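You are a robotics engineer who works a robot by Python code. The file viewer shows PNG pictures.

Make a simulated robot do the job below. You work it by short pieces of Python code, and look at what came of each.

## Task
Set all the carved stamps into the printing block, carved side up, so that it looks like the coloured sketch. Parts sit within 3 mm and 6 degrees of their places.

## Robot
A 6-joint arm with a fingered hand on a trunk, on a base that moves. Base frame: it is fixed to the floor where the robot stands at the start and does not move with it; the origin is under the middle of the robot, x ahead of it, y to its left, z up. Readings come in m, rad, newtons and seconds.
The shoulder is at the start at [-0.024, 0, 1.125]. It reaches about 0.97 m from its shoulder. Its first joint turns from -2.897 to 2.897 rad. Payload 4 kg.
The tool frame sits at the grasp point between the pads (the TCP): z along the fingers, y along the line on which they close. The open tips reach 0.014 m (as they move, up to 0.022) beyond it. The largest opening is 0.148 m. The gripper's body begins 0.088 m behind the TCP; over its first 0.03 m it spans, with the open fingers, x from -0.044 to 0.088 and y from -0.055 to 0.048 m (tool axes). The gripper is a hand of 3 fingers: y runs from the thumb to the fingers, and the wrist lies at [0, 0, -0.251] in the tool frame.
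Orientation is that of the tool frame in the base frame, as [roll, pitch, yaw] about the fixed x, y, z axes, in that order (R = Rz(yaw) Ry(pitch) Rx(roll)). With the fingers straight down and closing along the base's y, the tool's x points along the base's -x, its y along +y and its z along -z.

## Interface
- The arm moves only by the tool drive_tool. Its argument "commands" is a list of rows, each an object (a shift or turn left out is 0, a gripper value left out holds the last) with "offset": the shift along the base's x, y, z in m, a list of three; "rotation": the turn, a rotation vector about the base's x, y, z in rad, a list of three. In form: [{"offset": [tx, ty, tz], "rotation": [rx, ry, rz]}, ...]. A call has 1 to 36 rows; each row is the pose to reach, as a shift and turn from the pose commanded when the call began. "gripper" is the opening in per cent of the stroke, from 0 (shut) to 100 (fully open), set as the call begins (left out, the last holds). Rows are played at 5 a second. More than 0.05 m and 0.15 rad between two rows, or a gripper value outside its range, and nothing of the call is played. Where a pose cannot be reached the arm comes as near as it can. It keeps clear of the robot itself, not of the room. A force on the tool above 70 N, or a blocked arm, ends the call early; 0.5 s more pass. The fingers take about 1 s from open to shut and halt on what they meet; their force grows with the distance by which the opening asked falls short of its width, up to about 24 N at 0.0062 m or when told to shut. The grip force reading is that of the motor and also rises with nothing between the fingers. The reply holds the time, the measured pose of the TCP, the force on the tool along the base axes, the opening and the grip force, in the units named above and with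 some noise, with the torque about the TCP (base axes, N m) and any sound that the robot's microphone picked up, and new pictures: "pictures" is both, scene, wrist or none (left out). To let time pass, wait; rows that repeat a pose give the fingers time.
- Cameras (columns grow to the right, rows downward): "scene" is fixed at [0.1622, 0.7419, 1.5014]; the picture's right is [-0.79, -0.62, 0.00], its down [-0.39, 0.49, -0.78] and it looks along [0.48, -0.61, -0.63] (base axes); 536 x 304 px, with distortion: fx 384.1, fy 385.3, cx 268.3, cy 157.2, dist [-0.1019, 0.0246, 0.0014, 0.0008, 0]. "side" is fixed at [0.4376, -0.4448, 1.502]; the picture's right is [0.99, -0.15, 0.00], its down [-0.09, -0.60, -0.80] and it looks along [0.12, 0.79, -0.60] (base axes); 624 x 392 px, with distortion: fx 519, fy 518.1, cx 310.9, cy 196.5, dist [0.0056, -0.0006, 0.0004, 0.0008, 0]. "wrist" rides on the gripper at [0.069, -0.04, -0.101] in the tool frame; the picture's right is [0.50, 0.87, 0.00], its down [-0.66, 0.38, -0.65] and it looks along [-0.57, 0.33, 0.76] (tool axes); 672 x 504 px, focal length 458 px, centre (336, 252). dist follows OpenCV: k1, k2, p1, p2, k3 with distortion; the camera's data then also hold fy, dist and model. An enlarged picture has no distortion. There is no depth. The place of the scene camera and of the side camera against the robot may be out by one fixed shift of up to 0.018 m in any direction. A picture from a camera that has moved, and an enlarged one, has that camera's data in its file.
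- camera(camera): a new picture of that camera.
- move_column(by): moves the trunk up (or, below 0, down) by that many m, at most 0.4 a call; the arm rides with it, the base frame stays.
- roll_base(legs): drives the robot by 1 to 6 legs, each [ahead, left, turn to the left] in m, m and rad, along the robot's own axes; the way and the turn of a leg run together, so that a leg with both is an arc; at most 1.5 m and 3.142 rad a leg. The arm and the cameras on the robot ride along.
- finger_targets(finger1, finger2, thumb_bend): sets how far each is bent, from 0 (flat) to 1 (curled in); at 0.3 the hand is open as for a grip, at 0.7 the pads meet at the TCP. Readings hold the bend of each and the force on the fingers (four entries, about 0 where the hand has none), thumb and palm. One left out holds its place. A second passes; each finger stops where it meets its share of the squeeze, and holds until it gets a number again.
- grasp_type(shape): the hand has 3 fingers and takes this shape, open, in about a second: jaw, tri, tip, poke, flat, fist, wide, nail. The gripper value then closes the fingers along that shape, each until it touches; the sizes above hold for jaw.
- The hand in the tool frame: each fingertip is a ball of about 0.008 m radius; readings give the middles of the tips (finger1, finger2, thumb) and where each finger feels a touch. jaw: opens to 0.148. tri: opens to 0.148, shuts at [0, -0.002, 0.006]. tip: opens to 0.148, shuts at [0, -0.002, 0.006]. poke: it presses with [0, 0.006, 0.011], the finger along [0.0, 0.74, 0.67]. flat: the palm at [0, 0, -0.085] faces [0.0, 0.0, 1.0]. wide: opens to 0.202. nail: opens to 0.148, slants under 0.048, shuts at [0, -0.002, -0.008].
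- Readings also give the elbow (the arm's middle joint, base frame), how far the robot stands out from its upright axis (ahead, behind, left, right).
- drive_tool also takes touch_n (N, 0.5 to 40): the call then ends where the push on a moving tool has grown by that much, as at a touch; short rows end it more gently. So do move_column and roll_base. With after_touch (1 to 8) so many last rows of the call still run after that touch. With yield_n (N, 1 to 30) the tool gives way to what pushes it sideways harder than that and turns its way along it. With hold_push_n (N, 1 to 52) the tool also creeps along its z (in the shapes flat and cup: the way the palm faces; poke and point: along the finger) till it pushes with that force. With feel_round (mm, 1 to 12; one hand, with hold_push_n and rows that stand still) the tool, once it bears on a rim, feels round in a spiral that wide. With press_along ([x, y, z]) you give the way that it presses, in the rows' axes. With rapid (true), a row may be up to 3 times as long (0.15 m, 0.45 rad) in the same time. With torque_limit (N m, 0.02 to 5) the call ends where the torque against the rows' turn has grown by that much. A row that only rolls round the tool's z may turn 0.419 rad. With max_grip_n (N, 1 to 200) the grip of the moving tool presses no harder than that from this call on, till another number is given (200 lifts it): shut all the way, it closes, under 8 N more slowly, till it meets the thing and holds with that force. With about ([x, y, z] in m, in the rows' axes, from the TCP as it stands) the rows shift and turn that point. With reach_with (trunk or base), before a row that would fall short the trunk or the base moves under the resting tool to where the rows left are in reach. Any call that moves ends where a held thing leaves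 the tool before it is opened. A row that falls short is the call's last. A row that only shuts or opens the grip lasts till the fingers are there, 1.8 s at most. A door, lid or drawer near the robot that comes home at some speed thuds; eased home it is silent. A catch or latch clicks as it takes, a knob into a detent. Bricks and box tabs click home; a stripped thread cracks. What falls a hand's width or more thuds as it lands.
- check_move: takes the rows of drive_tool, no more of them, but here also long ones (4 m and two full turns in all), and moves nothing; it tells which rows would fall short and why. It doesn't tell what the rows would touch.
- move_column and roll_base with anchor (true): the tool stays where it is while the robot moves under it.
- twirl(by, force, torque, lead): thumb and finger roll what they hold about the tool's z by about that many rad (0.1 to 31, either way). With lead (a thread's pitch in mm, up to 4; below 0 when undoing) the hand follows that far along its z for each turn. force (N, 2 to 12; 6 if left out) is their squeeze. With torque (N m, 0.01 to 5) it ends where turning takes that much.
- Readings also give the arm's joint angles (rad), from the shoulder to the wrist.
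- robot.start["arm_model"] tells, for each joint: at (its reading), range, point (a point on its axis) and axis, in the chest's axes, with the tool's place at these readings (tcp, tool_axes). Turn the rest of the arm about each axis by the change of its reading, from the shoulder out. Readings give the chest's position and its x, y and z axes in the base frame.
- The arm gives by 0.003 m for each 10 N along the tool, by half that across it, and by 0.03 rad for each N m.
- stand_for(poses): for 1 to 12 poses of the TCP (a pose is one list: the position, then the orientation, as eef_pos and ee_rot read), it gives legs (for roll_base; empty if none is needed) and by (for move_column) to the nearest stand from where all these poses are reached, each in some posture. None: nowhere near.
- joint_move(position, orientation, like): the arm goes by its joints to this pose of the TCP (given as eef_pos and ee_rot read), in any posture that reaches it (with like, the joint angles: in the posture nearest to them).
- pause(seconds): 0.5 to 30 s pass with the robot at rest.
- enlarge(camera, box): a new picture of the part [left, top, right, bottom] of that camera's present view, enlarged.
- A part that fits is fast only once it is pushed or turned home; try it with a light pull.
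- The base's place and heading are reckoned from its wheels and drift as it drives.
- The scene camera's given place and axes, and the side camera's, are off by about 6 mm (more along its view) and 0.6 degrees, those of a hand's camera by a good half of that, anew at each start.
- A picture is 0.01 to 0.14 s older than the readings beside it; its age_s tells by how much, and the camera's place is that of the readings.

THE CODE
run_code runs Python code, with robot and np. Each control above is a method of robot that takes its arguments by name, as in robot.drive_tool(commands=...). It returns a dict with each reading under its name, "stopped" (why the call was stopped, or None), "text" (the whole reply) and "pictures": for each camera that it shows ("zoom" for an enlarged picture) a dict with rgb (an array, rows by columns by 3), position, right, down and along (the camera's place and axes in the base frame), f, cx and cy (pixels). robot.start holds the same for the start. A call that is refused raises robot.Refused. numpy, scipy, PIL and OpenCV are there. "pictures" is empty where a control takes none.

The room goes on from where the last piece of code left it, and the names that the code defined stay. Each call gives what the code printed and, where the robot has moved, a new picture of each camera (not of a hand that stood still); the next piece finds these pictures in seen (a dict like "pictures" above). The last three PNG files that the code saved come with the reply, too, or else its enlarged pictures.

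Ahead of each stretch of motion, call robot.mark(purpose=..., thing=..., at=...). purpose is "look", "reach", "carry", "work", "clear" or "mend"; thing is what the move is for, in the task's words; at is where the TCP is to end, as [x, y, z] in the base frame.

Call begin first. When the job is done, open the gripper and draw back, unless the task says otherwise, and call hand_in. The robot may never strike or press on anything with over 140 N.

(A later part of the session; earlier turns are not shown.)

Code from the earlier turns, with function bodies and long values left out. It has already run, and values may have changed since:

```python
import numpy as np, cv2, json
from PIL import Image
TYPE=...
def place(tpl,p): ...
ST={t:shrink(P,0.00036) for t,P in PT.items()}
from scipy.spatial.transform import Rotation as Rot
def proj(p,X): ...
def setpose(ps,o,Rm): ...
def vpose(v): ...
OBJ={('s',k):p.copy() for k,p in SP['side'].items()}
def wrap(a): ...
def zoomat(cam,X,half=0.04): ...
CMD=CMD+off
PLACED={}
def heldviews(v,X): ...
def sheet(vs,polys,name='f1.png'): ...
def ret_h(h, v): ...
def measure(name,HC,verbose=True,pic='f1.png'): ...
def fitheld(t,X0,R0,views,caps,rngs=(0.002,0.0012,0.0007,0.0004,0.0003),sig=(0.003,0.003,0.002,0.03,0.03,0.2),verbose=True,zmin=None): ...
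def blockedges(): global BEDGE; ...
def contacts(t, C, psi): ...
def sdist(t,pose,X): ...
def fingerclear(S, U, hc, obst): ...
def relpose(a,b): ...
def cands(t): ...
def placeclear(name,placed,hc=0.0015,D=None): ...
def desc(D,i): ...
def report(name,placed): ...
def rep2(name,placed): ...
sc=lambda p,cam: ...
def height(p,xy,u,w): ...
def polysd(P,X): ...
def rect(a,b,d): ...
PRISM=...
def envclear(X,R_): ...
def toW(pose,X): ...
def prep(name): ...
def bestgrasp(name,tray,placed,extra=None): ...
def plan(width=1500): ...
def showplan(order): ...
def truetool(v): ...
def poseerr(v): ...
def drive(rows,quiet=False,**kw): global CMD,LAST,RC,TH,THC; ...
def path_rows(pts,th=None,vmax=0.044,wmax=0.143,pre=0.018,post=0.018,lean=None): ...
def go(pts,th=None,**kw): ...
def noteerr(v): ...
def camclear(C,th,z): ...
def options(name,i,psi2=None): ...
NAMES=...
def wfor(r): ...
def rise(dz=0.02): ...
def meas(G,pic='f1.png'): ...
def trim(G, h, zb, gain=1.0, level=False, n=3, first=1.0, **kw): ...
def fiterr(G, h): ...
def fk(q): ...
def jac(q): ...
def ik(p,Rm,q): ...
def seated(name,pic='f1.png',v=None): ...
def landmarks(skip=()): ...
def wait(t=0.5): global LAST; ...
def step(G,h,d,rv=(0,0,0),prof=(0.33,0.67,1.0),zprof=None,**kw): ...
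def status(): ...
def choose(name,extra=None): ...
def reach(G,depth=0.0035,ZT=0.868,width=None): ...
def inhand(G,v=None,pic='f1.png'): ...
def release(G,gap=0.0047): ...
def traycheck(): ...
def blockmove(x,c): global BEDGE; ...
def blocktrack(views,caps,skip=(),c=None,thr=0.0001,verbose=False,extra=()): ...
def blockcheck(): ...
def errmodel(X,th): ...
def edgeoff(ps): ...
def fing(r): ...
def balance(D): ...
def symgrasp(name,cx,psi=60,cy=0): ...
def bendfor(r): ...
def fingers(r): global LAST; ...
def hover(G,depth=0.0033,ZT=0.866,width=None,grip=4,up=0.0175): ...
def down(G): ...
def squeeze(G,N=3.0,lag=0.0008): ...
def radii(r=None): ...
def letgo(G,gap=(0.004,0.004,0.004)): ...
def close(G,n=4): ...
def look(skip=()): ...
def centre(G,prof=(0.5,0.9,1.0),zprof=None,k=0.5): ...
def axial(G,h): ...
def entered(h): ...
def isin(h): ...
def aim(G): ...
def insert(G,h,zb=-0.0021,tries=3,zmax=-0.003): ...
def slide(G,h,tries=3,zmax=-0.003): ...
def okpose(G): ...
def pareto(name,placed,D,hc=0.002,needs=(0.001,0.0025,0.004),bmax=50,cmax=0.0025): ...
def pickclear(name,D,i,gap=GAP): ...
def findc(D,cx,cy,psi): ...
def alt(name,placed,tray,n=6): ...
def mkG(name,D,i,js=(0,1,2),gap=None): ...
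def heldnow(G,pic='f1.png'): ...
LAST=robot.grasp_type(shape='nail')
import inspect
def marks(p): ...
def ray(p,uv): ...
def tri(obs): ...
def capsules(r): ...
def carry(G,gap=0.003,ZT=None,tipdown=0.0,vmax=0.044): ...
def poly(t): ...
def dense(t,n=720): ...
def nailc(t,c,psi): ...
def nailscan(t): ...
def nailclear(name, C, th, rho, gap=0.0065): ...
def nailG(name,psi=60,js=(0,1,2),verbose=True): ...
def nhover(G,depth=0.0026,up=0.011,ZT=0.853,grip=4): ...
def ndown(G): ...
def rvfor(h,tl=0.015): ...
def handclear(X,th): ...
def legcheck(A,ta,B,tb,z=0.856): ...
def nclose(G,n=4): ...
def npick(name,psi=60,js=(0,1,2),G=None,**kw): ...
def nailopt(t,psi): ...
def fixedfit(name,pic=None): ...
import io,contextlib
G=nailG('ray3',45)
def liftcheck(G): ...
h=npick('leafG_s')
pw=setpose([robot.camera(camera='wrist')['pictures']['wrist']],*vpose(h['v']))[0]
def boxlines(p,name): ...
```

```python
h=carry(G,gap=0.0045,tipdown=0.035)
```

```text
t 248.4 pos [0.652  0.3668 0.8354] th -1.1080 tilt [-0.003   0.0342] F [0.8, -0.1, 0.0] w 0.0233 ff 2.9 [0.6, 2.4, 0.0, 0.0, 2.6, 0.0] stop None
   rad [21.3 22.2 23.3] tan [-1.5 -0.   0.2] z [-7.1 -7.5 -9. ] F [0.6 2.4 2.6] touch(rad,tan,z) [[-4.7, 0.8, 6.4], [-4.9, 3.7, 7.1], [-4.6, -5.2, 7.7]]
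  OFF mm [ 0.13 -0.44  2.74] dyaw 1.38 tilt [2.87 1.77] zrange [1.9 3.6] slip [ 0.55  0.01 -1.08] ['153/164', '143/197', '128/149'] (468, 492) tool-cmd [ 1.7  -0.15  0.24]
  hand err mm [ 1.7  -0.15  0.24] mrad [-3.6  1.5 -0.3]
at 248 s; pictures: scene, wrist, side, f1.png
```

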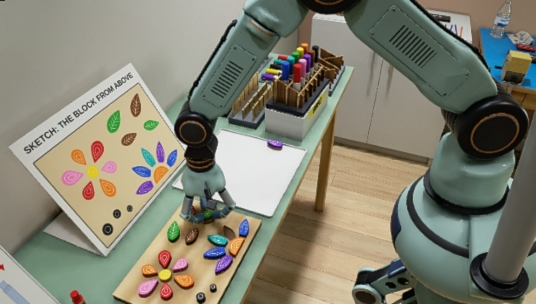

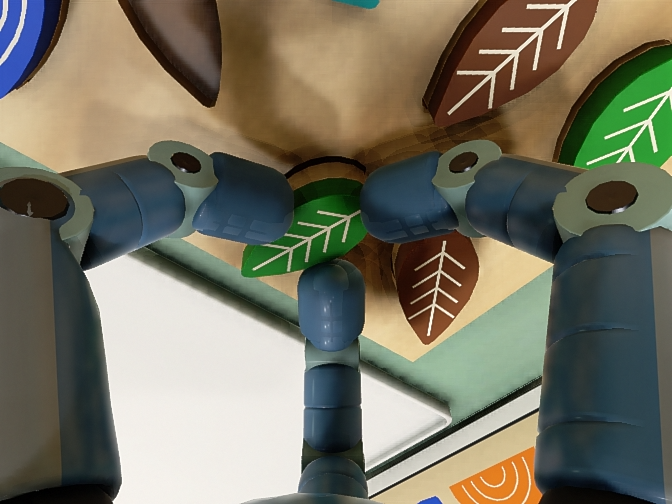

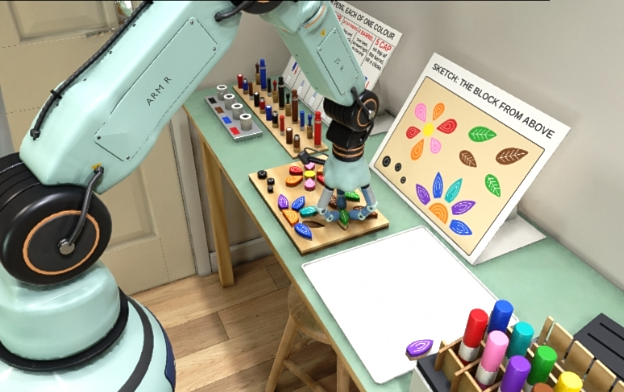

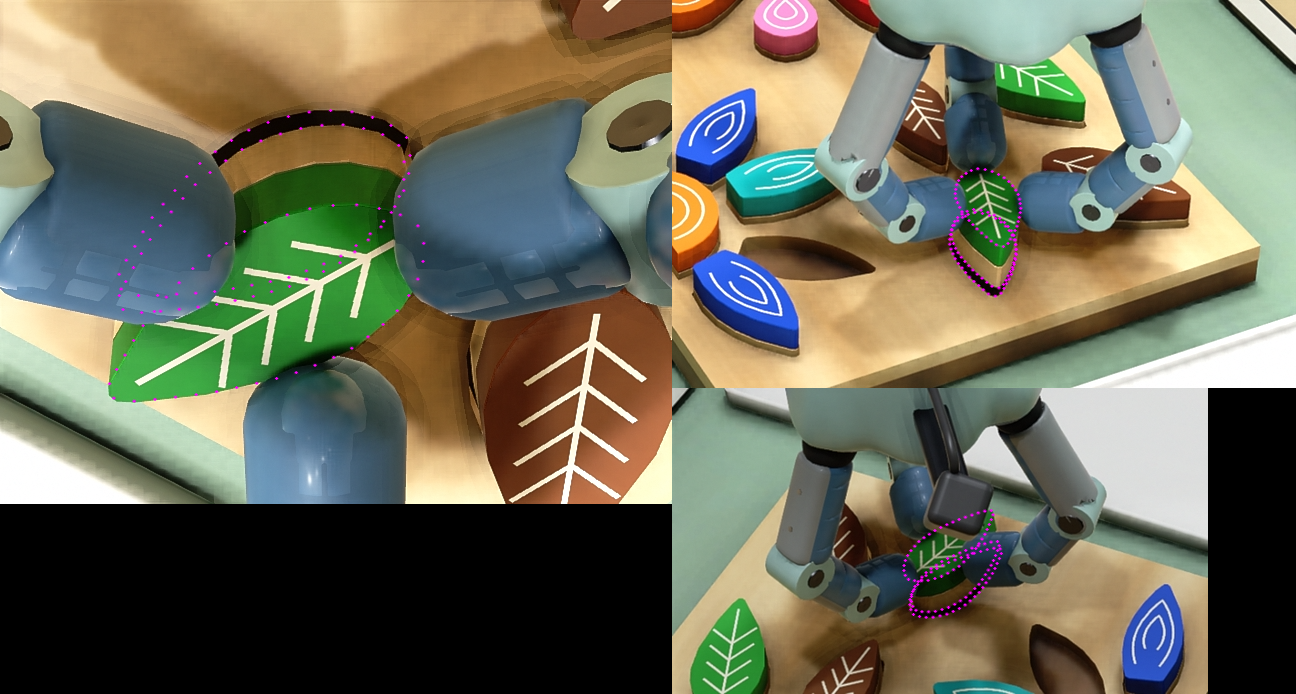

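```python
h=insert(G,h,zb=-0.003,zmax=-0.0035)
if isin(h): hs=release(G,gap=0.006)
```

```text
t 249.6 pos [0.6501 0.3678 0.8311] th -1.1326 tilt [0.0376 0.0552] F [1.0, -0.1, -0.2] w 0.0233 ff 2.3 [0.5, 3.0, 0.0, 0.0, 2.5, 0.0] stop None
  OFF mm [-0.3   0.29 -1.7 ] dyaw -1.10 tilt [-0.06  1.77] zrange [-2.3 -1. ] slip [-0.07  0.28  0.26] ['119/130', '121/165', '72/92'] (481, 517) tool-cmd [0.84 0.14 1.94]
  asked [-0.12  0.18 -6.13] got [-0.98  0.46 -4.43] fit 0.47
   rad [21.3 23.1 23.3] tan [-1.5  0.5  0.2] z [-7.1 -8.3 -9. ] F [0.5 3.  2.5] touch(rad,tan,z) [[-3.7, 1.2, 6.0], [-5.3, 5.5, 6.8], [-4.5, -5.8, 7.7]]
t 250.6 pos [0.6507 0.3658 0.8274] th -1.1147 tilt [0.0353 0.0586] F [-0.4, 0.3, 0.3] w 0.0231 ff 2.9 [0.5, 2.0, 0.0, 0.1, 2.0, 0.0] stop None
  OFF mm [-0.18 -0.46 -5.07] dyaw 0.55 tilt [-1.74  1.93] zrange [-5.8 -4.3] slip [-0.55 -0.04 -0.09] ['117/130', '85/157', '48/97'] (483, 527) tool-cmd [ 0.69 -0.38  0.45]
  asked [ 0.18 -0.11 -1.8 ] got [ 0.03 -0.63 -3.3 ] fit 0.47
IN
t 251.7 pos [0.6507 0.3658 0.8276] th -1.1147 tilt [0.0353 0.0586] F [0.1, -0.5, -0.1] w 0.0328 ff 0.1 [0.0, 0.0, 0.0, 0.0, 0.1, 0.0] stop None
leafG_s SEATED top offset mm [-0.26  0.08 -0.14] dyaw 1.40 tilt [-0.62 -0.08] ['181/203', '167/219', '127/153']
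at 252 s; pictures: scene, wrist, side, f1.png
```

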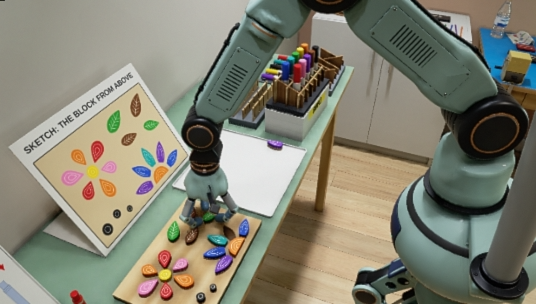

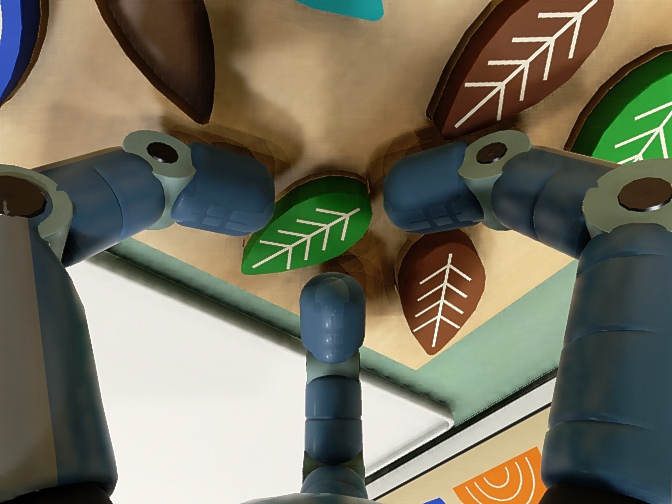

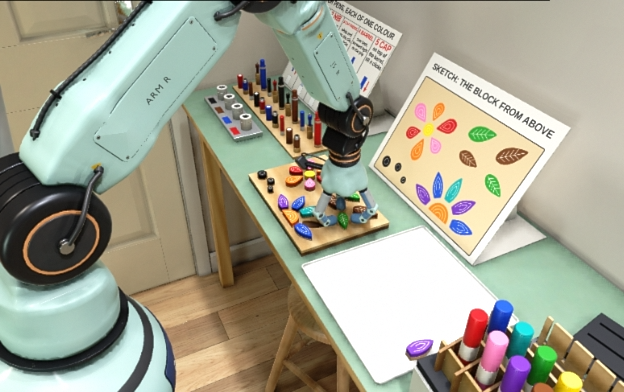

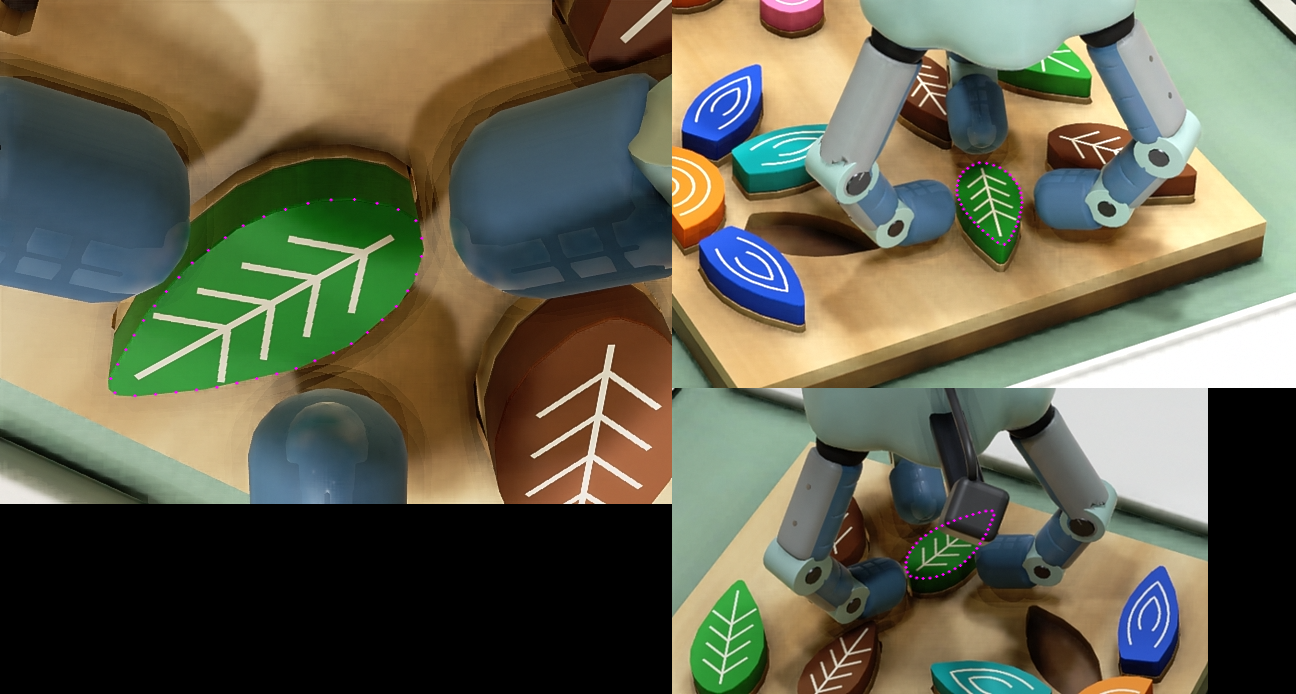

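```python
zc=zoomat('scene',np.array([0.72,-0.025,0.85]),0.10); zs=zoomat('side',np.array([0.69,-0.03,0.88]),0.07)
def big(p,name,k=2):
    Image.fromarray(cv2.resize(p['rgb'],None,fx=k,fy=k,interpolation=cv2.INTER_CUBIC)).save(name)
big(zc,'a.png'); big(zs,'b.png')
Image.fromarray(cv2.resize(pw['rgb'][340:504,90:470],None,fx=3,fy=3,interpolation=cv2.INTER_CUBIC)).save('c.png')
```

```text
at 252 s; pictures: a.png, b.png, c.png
```

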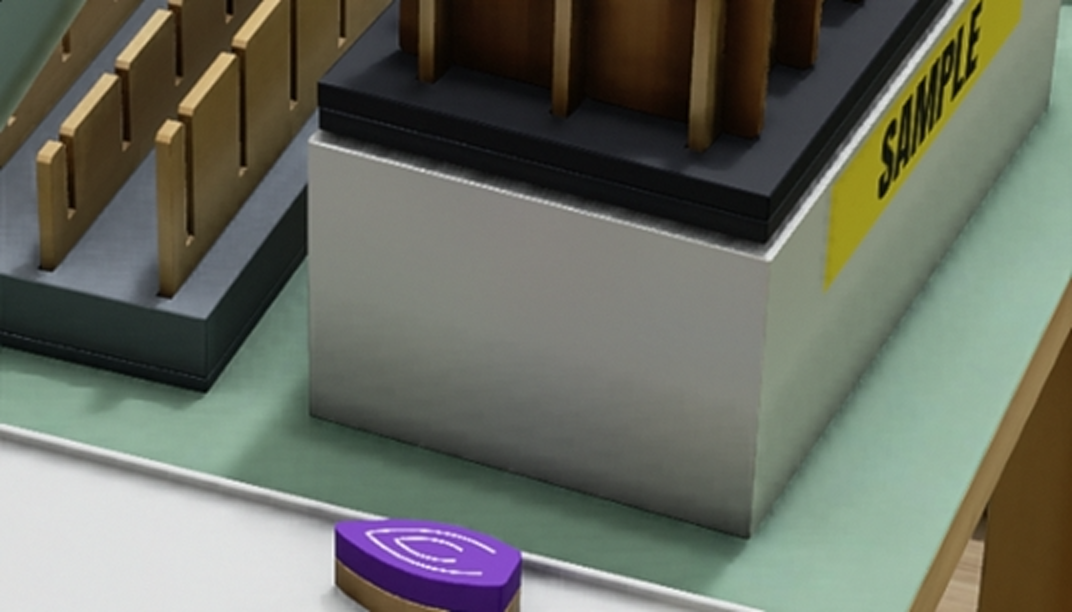

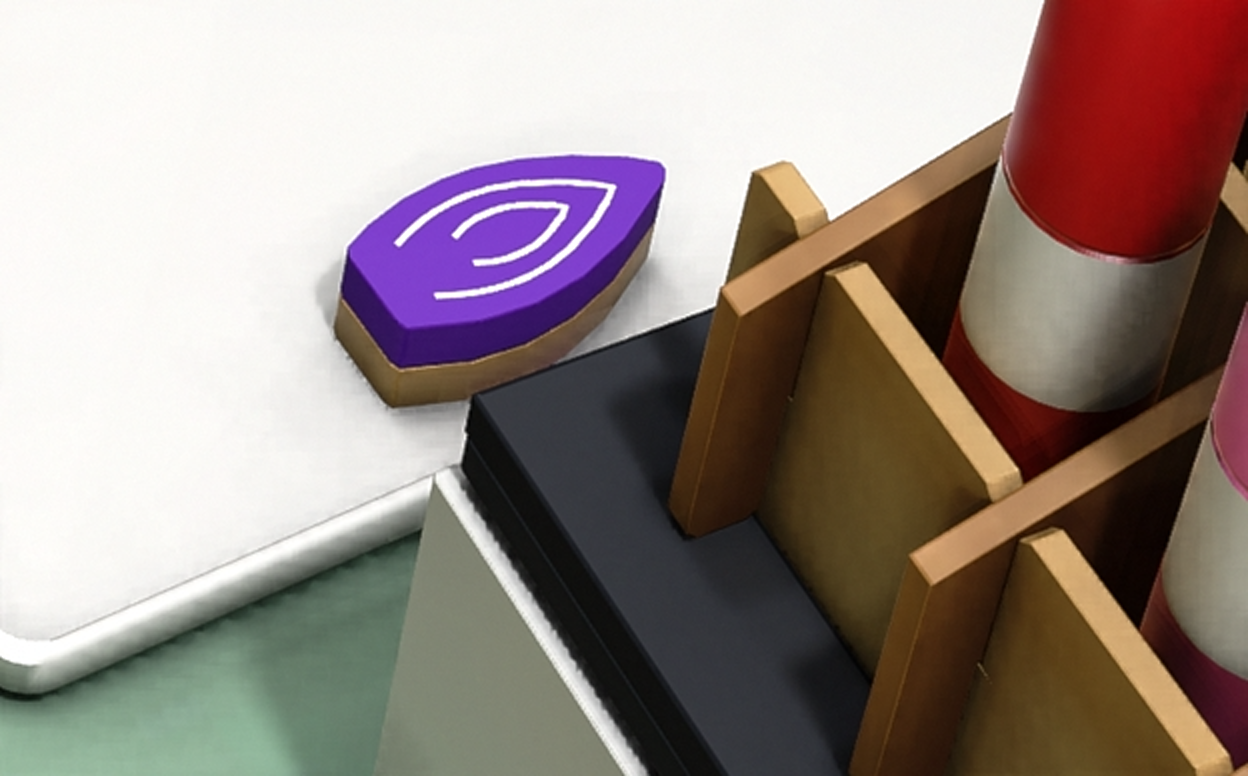

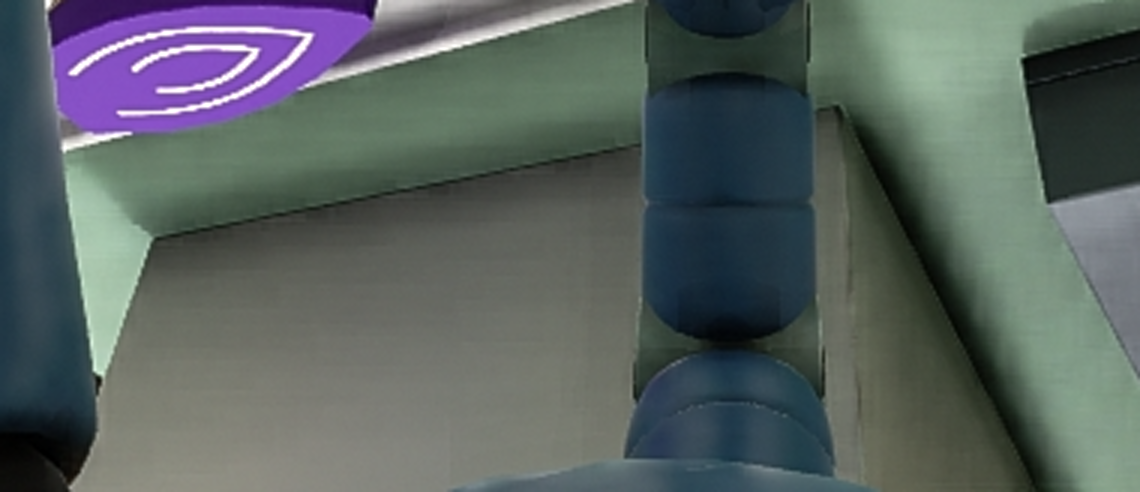

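```python
h2=lambda u,v_:((u+0.5)/2-0.5,(v_+0.5)/2-0.5); w3=lambda u,v_:(90+(u+0.5)/3-0.5,340+(v_+0.5)/3-0.5)
A_,e=tri([(zc,h2(749,538)),(pw,w3(153,237))]); print('bottom near',A_,e)
B_,e=tri([(zc,h2(309,414)),(pw,w3(838,105))]); print('bottom far',B_,e)
T_,e=tri([(zc,h2(769,260)),(zs,h2(436,476))]); print('top near',T_,e)
L_,e=tri([(zc,h2(768,197)),(zs,h2(473,398))]); print('lid near',L_,e)
S_,e=tri([(zc,h2(703,152)),(zs,h2(735,300))]); 
u=(B_-A_)[:2]; u/=np.linalg.norm(u); nb=np.array([-u[1],u[0]]); print('normal',nb,'top off',(T_-A_)[:2]@nb,'lid off',(L_-A_)[:2]@nb)
print('stamp centre to face',(OBJ[('s','ray4')][:2]-A_[:2])@nb,OBJ[('s','ray4')])
for psi in (60,72,76,78,80,82,84):
    with contextlib.redirect_stdout(io.StringIO()): g=nailG('ray4',psi)
    d=(g['C1']-A_[:2])@nb; out=[]
    for a in (g['t1']-np.pi/2,g['t1']+np.pi/6,g['t1']+5*np.pi/6):
        uu=np.array([np.cos(a),np.sin(a)]); ca=-uu@nb
        if ca>0: out.append(round((d-(0.074*ca+0.0095*np.sqrt(1-ca*ca)))*1000,1))
    print(psi,'d %.1f'%(d*1000),'knuckle room',out,'t1 %.2f t2 %.2f'%(g['t1'],g['t2']),[(round(q[3]*1000,1),round(q[4])) for q in nailc('ray',nailopt('ray',psi)[0],np.radians(psi))])
```

```text
bottom near [ 0.663  -0.0358  0.8003] [array([-0.8,  0.8]), array([-0.3,  0.8])]
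bottom far [ 0.7826 -0.0082  0.8012] [array([-0.7,  0.6]), array([-0.1,  0.7])]
top near [ 0.663  -0.036   0.8844] [array([-0.3, -0.4]), array([-0.2, -0.7])]
lid near [ 0.6651 -0.0372  0.9007] [array([-0. , -0.2]), array([ 0.5, -1.2])]
normal [-0.2252  0.9743] top off -0.0001354111684712133 lid off -0.0017903327109614227
stamp centre to face 0.063959287097127 [0.705  0.0395 0.2803]
60 d 63.6 knuckle room [np.float64(50.1), np.float64(-3.7)] t1 -1.29 t2 -1.94 [(np.float64(-4.7), 20), (np.float64(-0.1), 0), (np.float64(4.7), -20)]
72 d 61.6 knuckle room [np.float64(33.2), np.float64(2.6)] t1 -1.08 t2 -1.73 [(np.float64(-4.7), 12), (np.float64(1.2), 0), (np.float64(4.7), -30)]
76 d 61.0 knuckle room [np.float64(27.8), np.float64(5.3)] t1 -1.01 t2 -1.66 [(np.float64(-4.7), 8), (np.float64(-0.5), 0), (np.float64(4.7), -32)]
78 d 60.7 knuckle room [np.float64(25.2), np.float64(6.8)] t1 -0.98 t2 -1.63 [(np.float64(-4.7), 6), (np.float64(-1.3), 0), (np.float64(4.7), -34)]
80 d 60.4 knuckle room [np.float64(22.7), np.float64(8.3)] t1 -0.94 t2 -1.59 [(np.float64(-4.7), 5), (np.float64(-2.1), 0), (np.float64(4.7), -35)]
82 d 60.1 knuckle room [np.float64(20.2), np.float64(9.9)] t1 -0.91 t2 -1.56 [(np.float64(-4.7), 3), (np.float64(-3.0), 0), (np.float64(4.7), -36)]
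84 d 59.8 knuckle room [np.float64(17.7), np.float64(11.6)] t1 -0.87 t2 -1.52 [(np.float64(-4.7), 1), (np.float64(-3.2), 0), (np.float64(4.7), -38)]
at 252 s; pictures: none, as the robot has not moved
```

```python
G=nailG('ray4',77); G['gap']=0.0055; C1=G['C1'].copy()
G['C1']=C1+nb*0.003; v=nhover(G,up=0.010); G['C1']=C1; o,Rt=truetool(v); G['tgt'][:2]=C1; G['off']=o-G['tgt']; print(np.round(G['off']*1000,2),'away from box %.1f'%(G['off'][:2]@nb*1000),fing(LAST))
z=zoomat('scene',o+[0,-0.02,0.04],0.09); big(z,'a.png')
```

```text
ray4 c [-7.2 -2.8] rho 14.8 pos [0.699 0.035] tray room {}
   j 1 t1 -0.99 t2 -1.65 cam 0.093 env 0.008 cost 1.81
t 254.3 pos [0.6965 0.0388 0.8296] th -0.9976 tilt [0.0022 0.0014] F [0.3, 0.4, 0.8] w 0.0335 ff 0.0 [0.0, 0.0, 0.0, 0.1, 0.1, 0.0] stop None
  hand err mm [1.21 0.91 1.66] mrad [ 1.6 -4.8 -3.6]
  off from grasp pose mm [-0.31  1.59 10.93] (123, 143)
[-0.99  4.51 10.93] away from box 4.6 rad [29.1 27.4 28.1] tan [-0.3 -0.8 -0.7] z [-8.2 -7.8 -7.2] F [0.  0.  0.1]
at 254 s; pictures: scene, wrist, side, a.png
```

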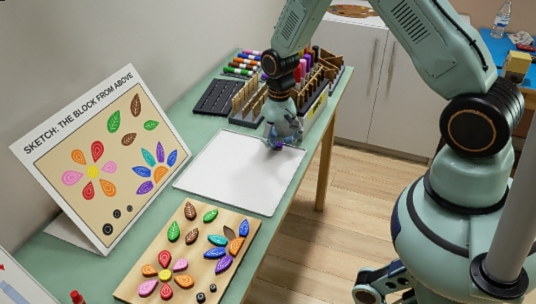

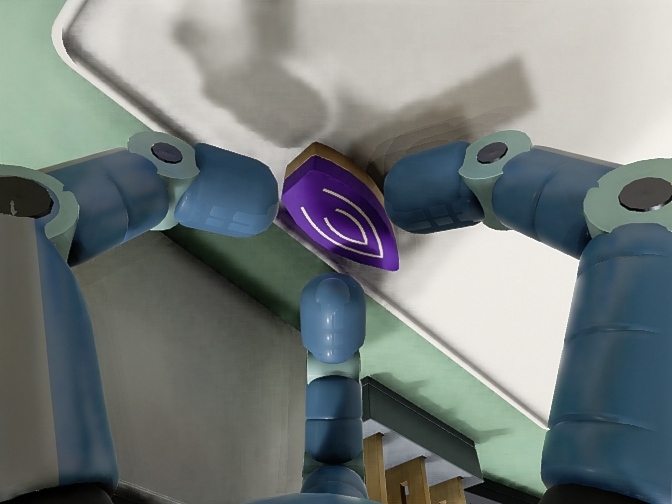

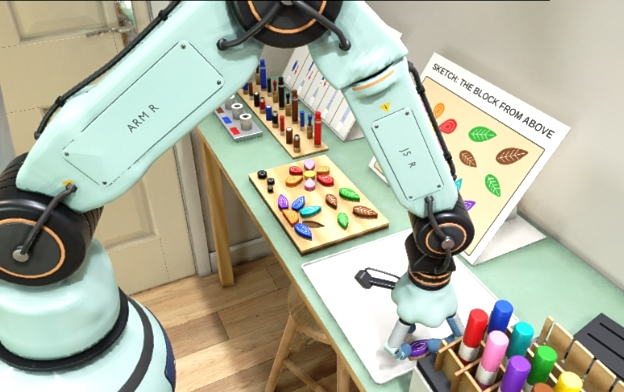

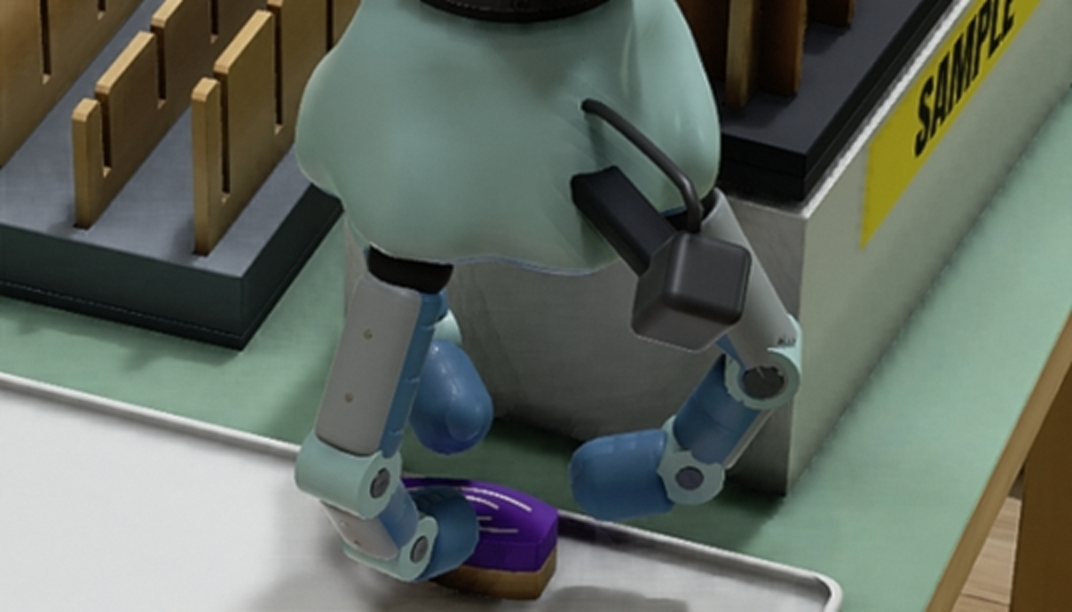

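```python
G['tgt'][:2]=C1+nb*0.0005; G['off']=o-G['tgt']
v=ndown(G); print(fing(LAST),LAST['finger forces'])
assert np.linalg.norm(G['off'][:2])<0.003 and abs(G['off'][2])<0.0025 and max(LAST['finger forces'])<0.6,'check pose'
h=nclose(G)
```

```text
t 255.2 pos [0.6973 0.036  0.8173] th -0.9976 tilt [0.0013 0.0009] F [0.0, 0.0, -0.2] w 0.0335 ff 0.0 [0.1, 0.0, 0.0, 0.1, 0.0, 0.0] stop None
  off from grasp pose mm [ 0.49  0.18 -1.51] err [ 1.73  0.4  -0.12] (136, 148)
rad [29.1 27.4 28.1] tan [-0.3 -0.8 -0.7] z [-8.2 -7.8 -7.2] F [0.1 0.  0. ] [0.1, 0.0, 0.0, 0.1, 0.0, 0.0]
t 256.9 pos [0.6974 0.036  0.8176] th -0.9976 tilt [0.0022 0.0014] F [-0.1, 0.6, 0.5] w 0.0241 ff 3.9 [2.9, 3.0, 0.0, 0.0, 0.6, 0.0] stop None
   rad [23.8 24.3 23.4] tan [-0.9  1.9  0.5] z [-7.8 -8.5 -8.8] F [2.9 3.  0.6] touch(rad,tan,z) [[-5.3, 3.3, 5.6], [-6.0, -5.9, 7.6], [-5.8, -0.5, 5.8]] [0.28, 0.09, 0.32]
  WEAK view (0, 0) [0. 0. 0. 0. 0. 0.]
  in hand: moved mm [-1.24  0.39 -0.6 ] yaw 2.13 tilt [0.36 0.21] tool [ 0.51  6.35 -3.41] ['152/185', '136/164', '44/153']
  top below tip points 5.0 CHECK
at 257 s; pictures: scene, wrist, side, f1.png
```

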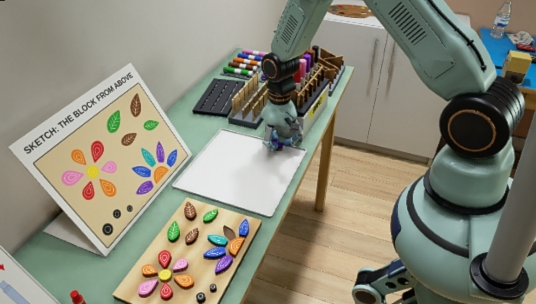

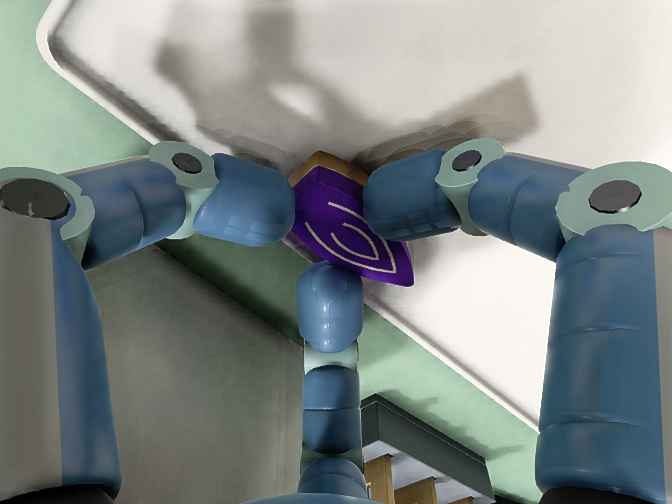

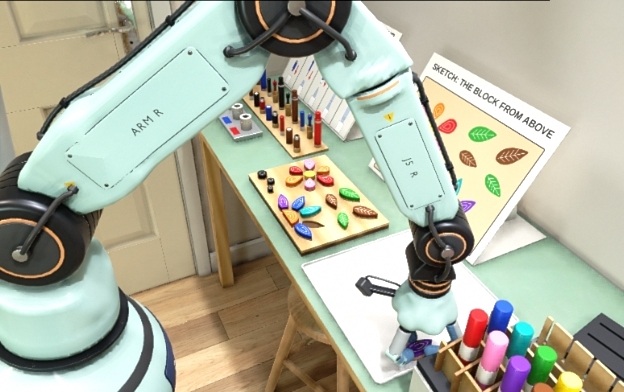

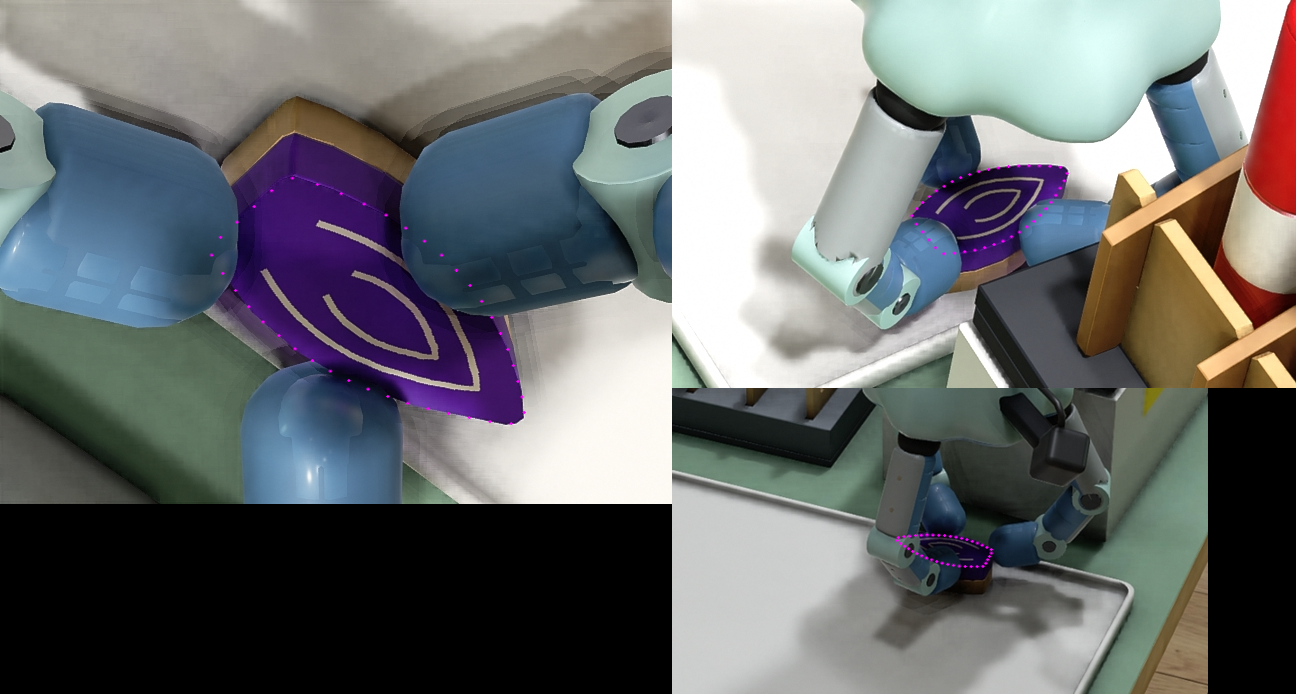

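```python
robot.mark(purpose='carry',thing=NAMES[G['name']],at=(CMD+[0,0,0.004]).tolist()); y0=np.arctan2(G['HT']['R'][1,0],G['HT']['R'][0,0])
aw=np.r_[nb*0.002,0]
r=drive([{'offset':(aw*0.3+[0,0,0.002]).tolist()},{'offset':(aw+[0,0,0.004]).tolist()},{'offset':(aw+[0,0,0.004]).tolist()}]); print(fing(r))
h=heldnow(G); print(h['frac'],np.round(G['HT']['X']*1000,2),'twist %.2f'%np.degrees(wrap(np.arctan2(G['HT']['R'][1,0],G['HT']['R'][0,0])-y0)))
```

```text
t 257.7 pos [0.6966 0.037  0.8216] th -0.9976 tilt [0.0022 0.0014] F [-0.4, -0.6, -0.4] w 0.0244 ff 4.1 [3.3, 3.2, 0.0, 0.0, 1.1, 0.1] stop None
rad [23.8 24.3 23.4] tan [-0.9  1.9  0.5] z [-7.8 -8.5 -8.8] F [3.3 3.2 1.1] touch(rad,tan,z) [[-5.9, 4.7, 5.9], [-5.4, -5.9, 6.5], [-4.6, -0.5, 5.8]]
  WEAK view (0, 0) [0. 0. 0. 0. 0. 0.]
  slip (stamp axes) mm [-0.22 -0.16 -0.24] z over tray 5.3 tilt [-2.54  0.42] ['167/182', '97/155', '44/112']
0.6859688195991092 [ 0.39  6.11 -3.16] twist -1.11
at 258 s; pictures: scene, wrist, side, f1.png
```

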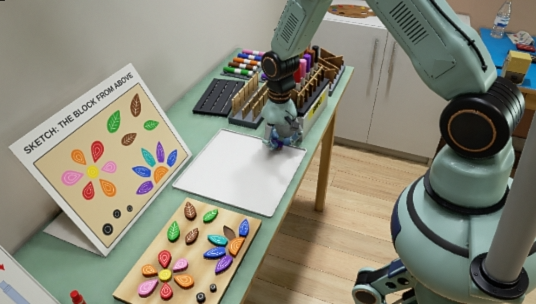

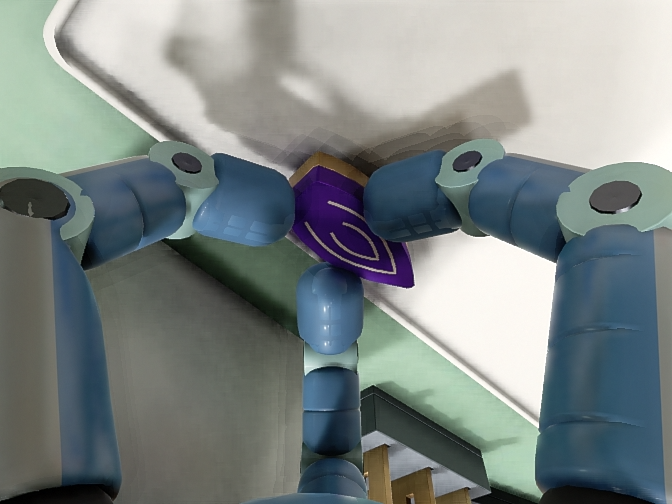

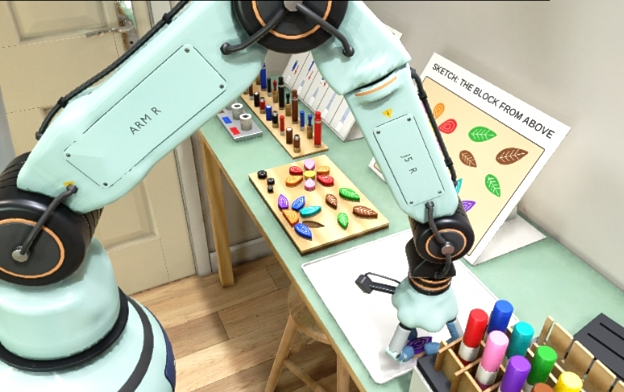

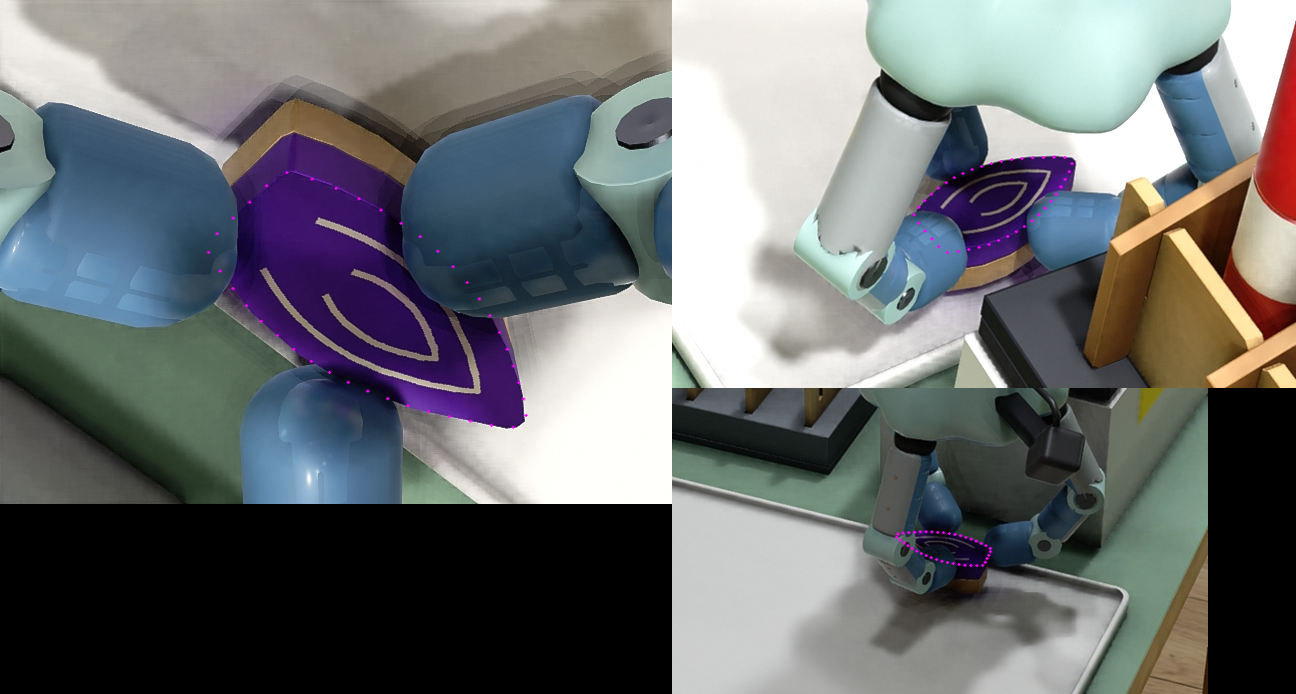

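```python
v=h['v'] if 'v' in h else look(skip=('ray4',)); o,Rt=truetool(v); vs=heldviews(v,h['X'])
q=fitheld('ray',h['X'],h['R'],vs[:1],capsules(LAST),zmin=0,sig=(0.003,0.003,0.002,0.06,0.06,0.2))
HT2=dict(X=(q['X']-o)@Rt,R=Rt.T@q['R']); print(np.round(HT2['X']*1000,2),np.round(G['HT']['X']*1000,2),np.degrees(Rot.from_matrix(HT2['R']@G['HT']['R'].T).as_rotvec()))
pk=OBJ[('p','ray4')]; P=place(ST['ray'],pk)
print({k:round(float(sdist(TYPE[k],PLACED[k],P).min())*1000,1) for k in ('ray3','ray5','half')})
```

```text
WEAK view (0, 0) [0. 0. 0. 0. 0. 0.]
held [0.7023 0.0401 0.8273] yaw 18.88 tilt deg [-2.25  0.85] grow 0.00 sd [0.44 0.25 0.65 8.43 6.67 6.09] ['170/182']
[ 0.47  6.12 -3.27] [ 0.39  6.11 -3.16] [ 0.4727 -0.1987  0.3893]
{'ray3': 7.4, 'ray5': 7.9, 'half': 8.1}
at 258 s; pictures: 1640_zoom.png, 1641_zoom.png, 1642_zoom.png
```

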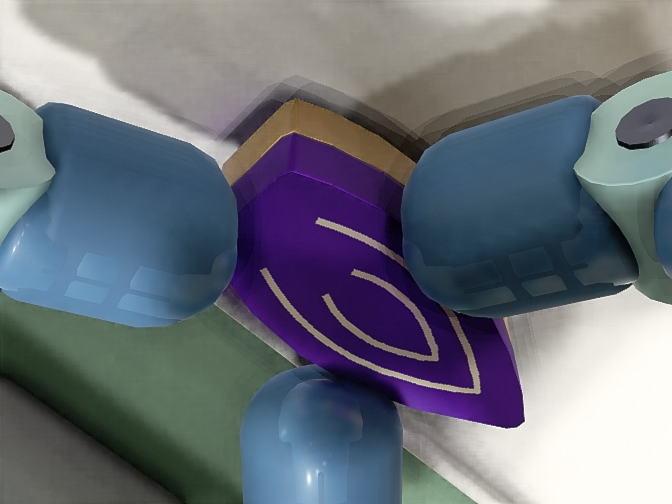

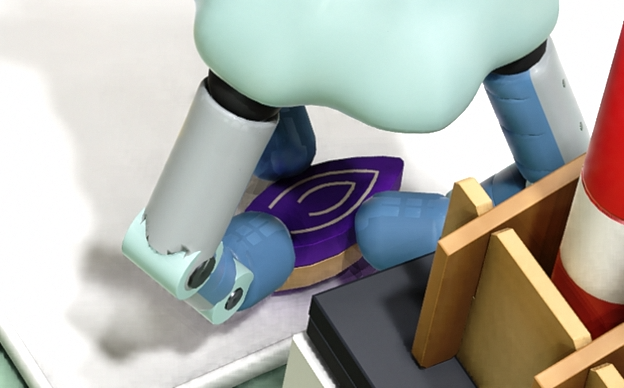

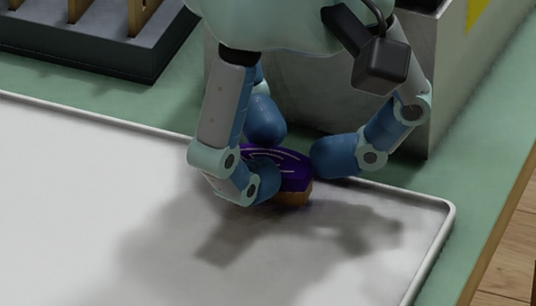

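```python
src=inspect.getsource(carry).replace('vmax=0.044):','vmax=0.044,away=(0,0)):').replace('[*CMD[:2],ZT]','[*(CMD[:2]+away),ZT]'); exec(src)
h=carry(G,gap=0.0042,tipdown=0.02,away=nb*0.035)
```

```text
t 260.7 pos [0.5798 0.3678 0.8374] th -1.7061 tilt [-0.046   0.0366] F [0.4, 0.2, 0.1] w 0.0233 ff 4.0 [3.8, 3.6, 0.0, 0.1, 0.8, 0.0] stop None
   rad [23.8 24.3 23.4] tan [-0.9  1.9  0.5] z [-7.8 -8.5 -8.8] F [3.8 3.6 0.8] touch(rad,tan,z) [[-6.4, 4.5, 6.9], [-6.3, -5.6, 7.0], [-4.4, 0.3, 7.2]]
  OFF mm [-0.06  1.07  3.83] dyaw -0.48 tilt [0.68 0.83] zrange [3.6 4.1] slip [-0.19  0.18 -0.6 ] ['163/187', '83/138', '145/178'] (541, 623) tool-cmd [0.91 0.02 1.14]
  hand err mm [0.91 0.02 1.14] mrad [-4.8  2.3 -2.2]
at 261 s; pictures: scene, wrist, side, f1.png
```

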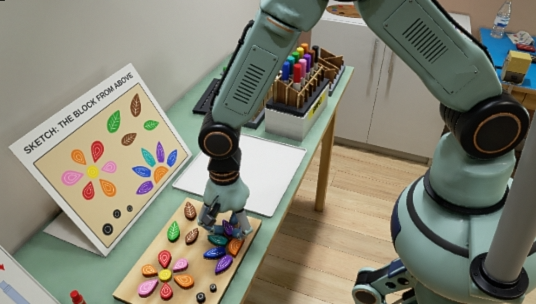

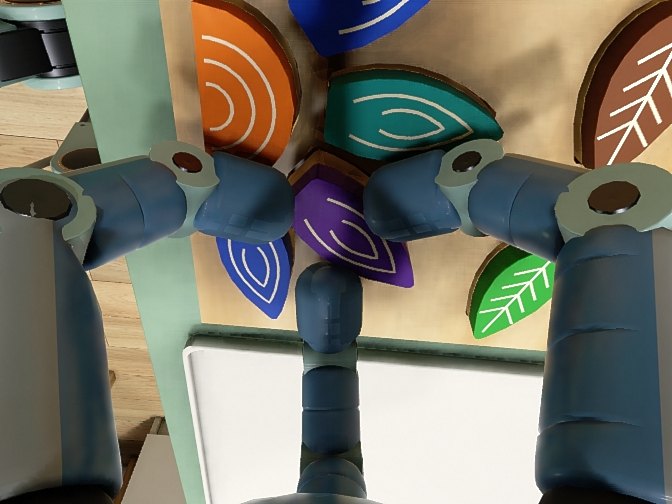

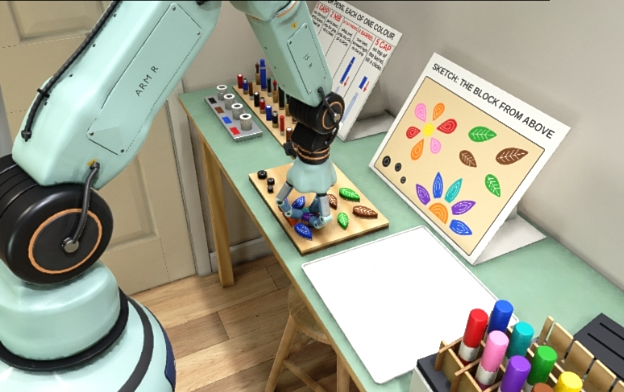

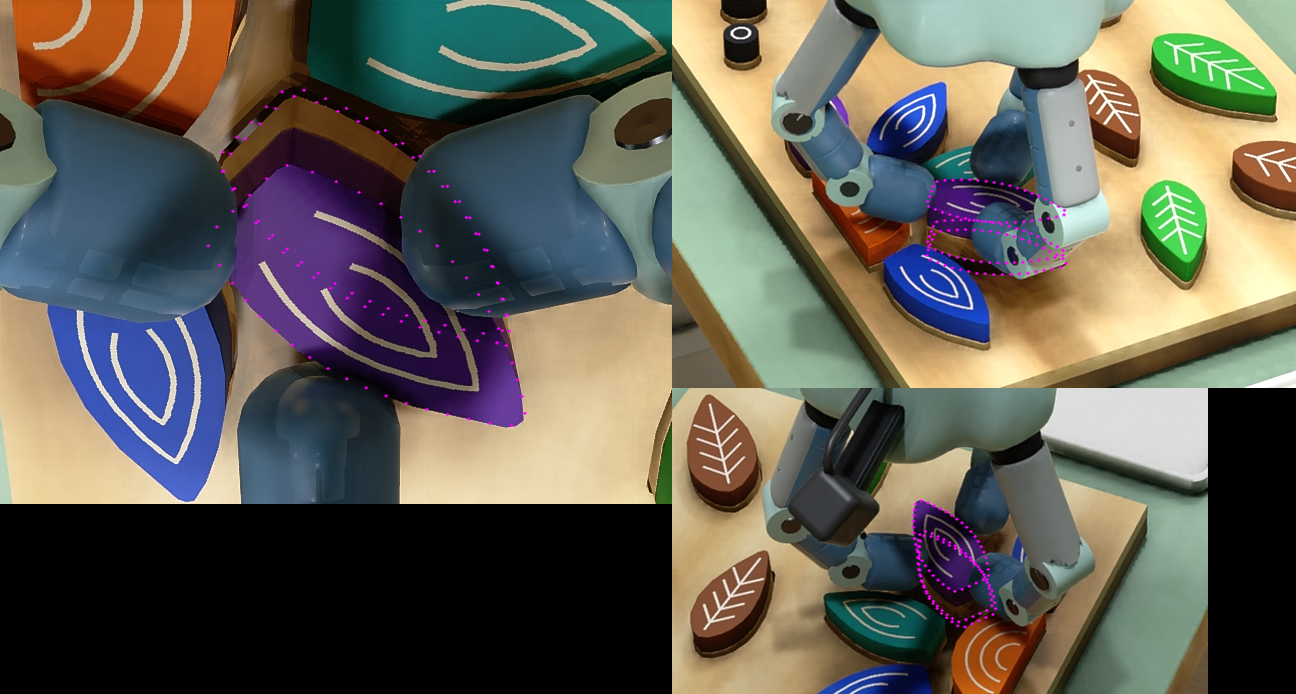

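```python
h=insert(G,h,zb=-0.0026,zmax=-0.003)
if isin(h): hs=release(G,gap=0.006)
```

```text
t 262.2 pos [0.5796 0.3656 0.831 ] th -1.6959 tilt [-0.0316  0.0493] F [-0.2, 0.3, -0.5] w 0.0233 ff 3.7 [4.3, 4.1, 0.0, 0.0, 1.2, 0.0] stop None
  OFF mm [ 0.09  0.64 -1.88] dyaw -0.21 tilt [-0.05 -1.63] zrange [-2.2 -1.5] slip [-0.19 -0.1   0.39] ['134/147', '53/85', '123/134'] (528, 603) tool-cmd [ 1.16 -0.05  1.58]
  asked [-0.1  -1.03 -6.62] got [ 0.15 -1.1  -6.18] fit 0.70
   rad [22.  24.3 23.4] tan [0.1 1.9 0.5] z [-7.8 -8.5 -8.8] F [4.3 4.1 1.2] touch(rad,tan,z) [[-4.6, 3.4, 6.7], [-6.1, -4.9, 7.5], [-5.1, -1.8, 6.8]]
IN
t 263.2 pos [0.5796 0.3656 0.8311] th -1.6959 tilt [-0.0316  0.0493] F [-0.7, -0.5, 0.5] w 0.0331 ff 0.0 [0.1, 0.1, 0.0, 0.0, 0.1, 0.1] stop None
ray4 SEATED top offset mm [ 0.21 -0.08 -0.06] dyaw -0.07 tilt [-0.05 -0.72] ['184/191', '96/116', '173/184']
at 263 s; pictures: scene, wrist, side, f1.png
```

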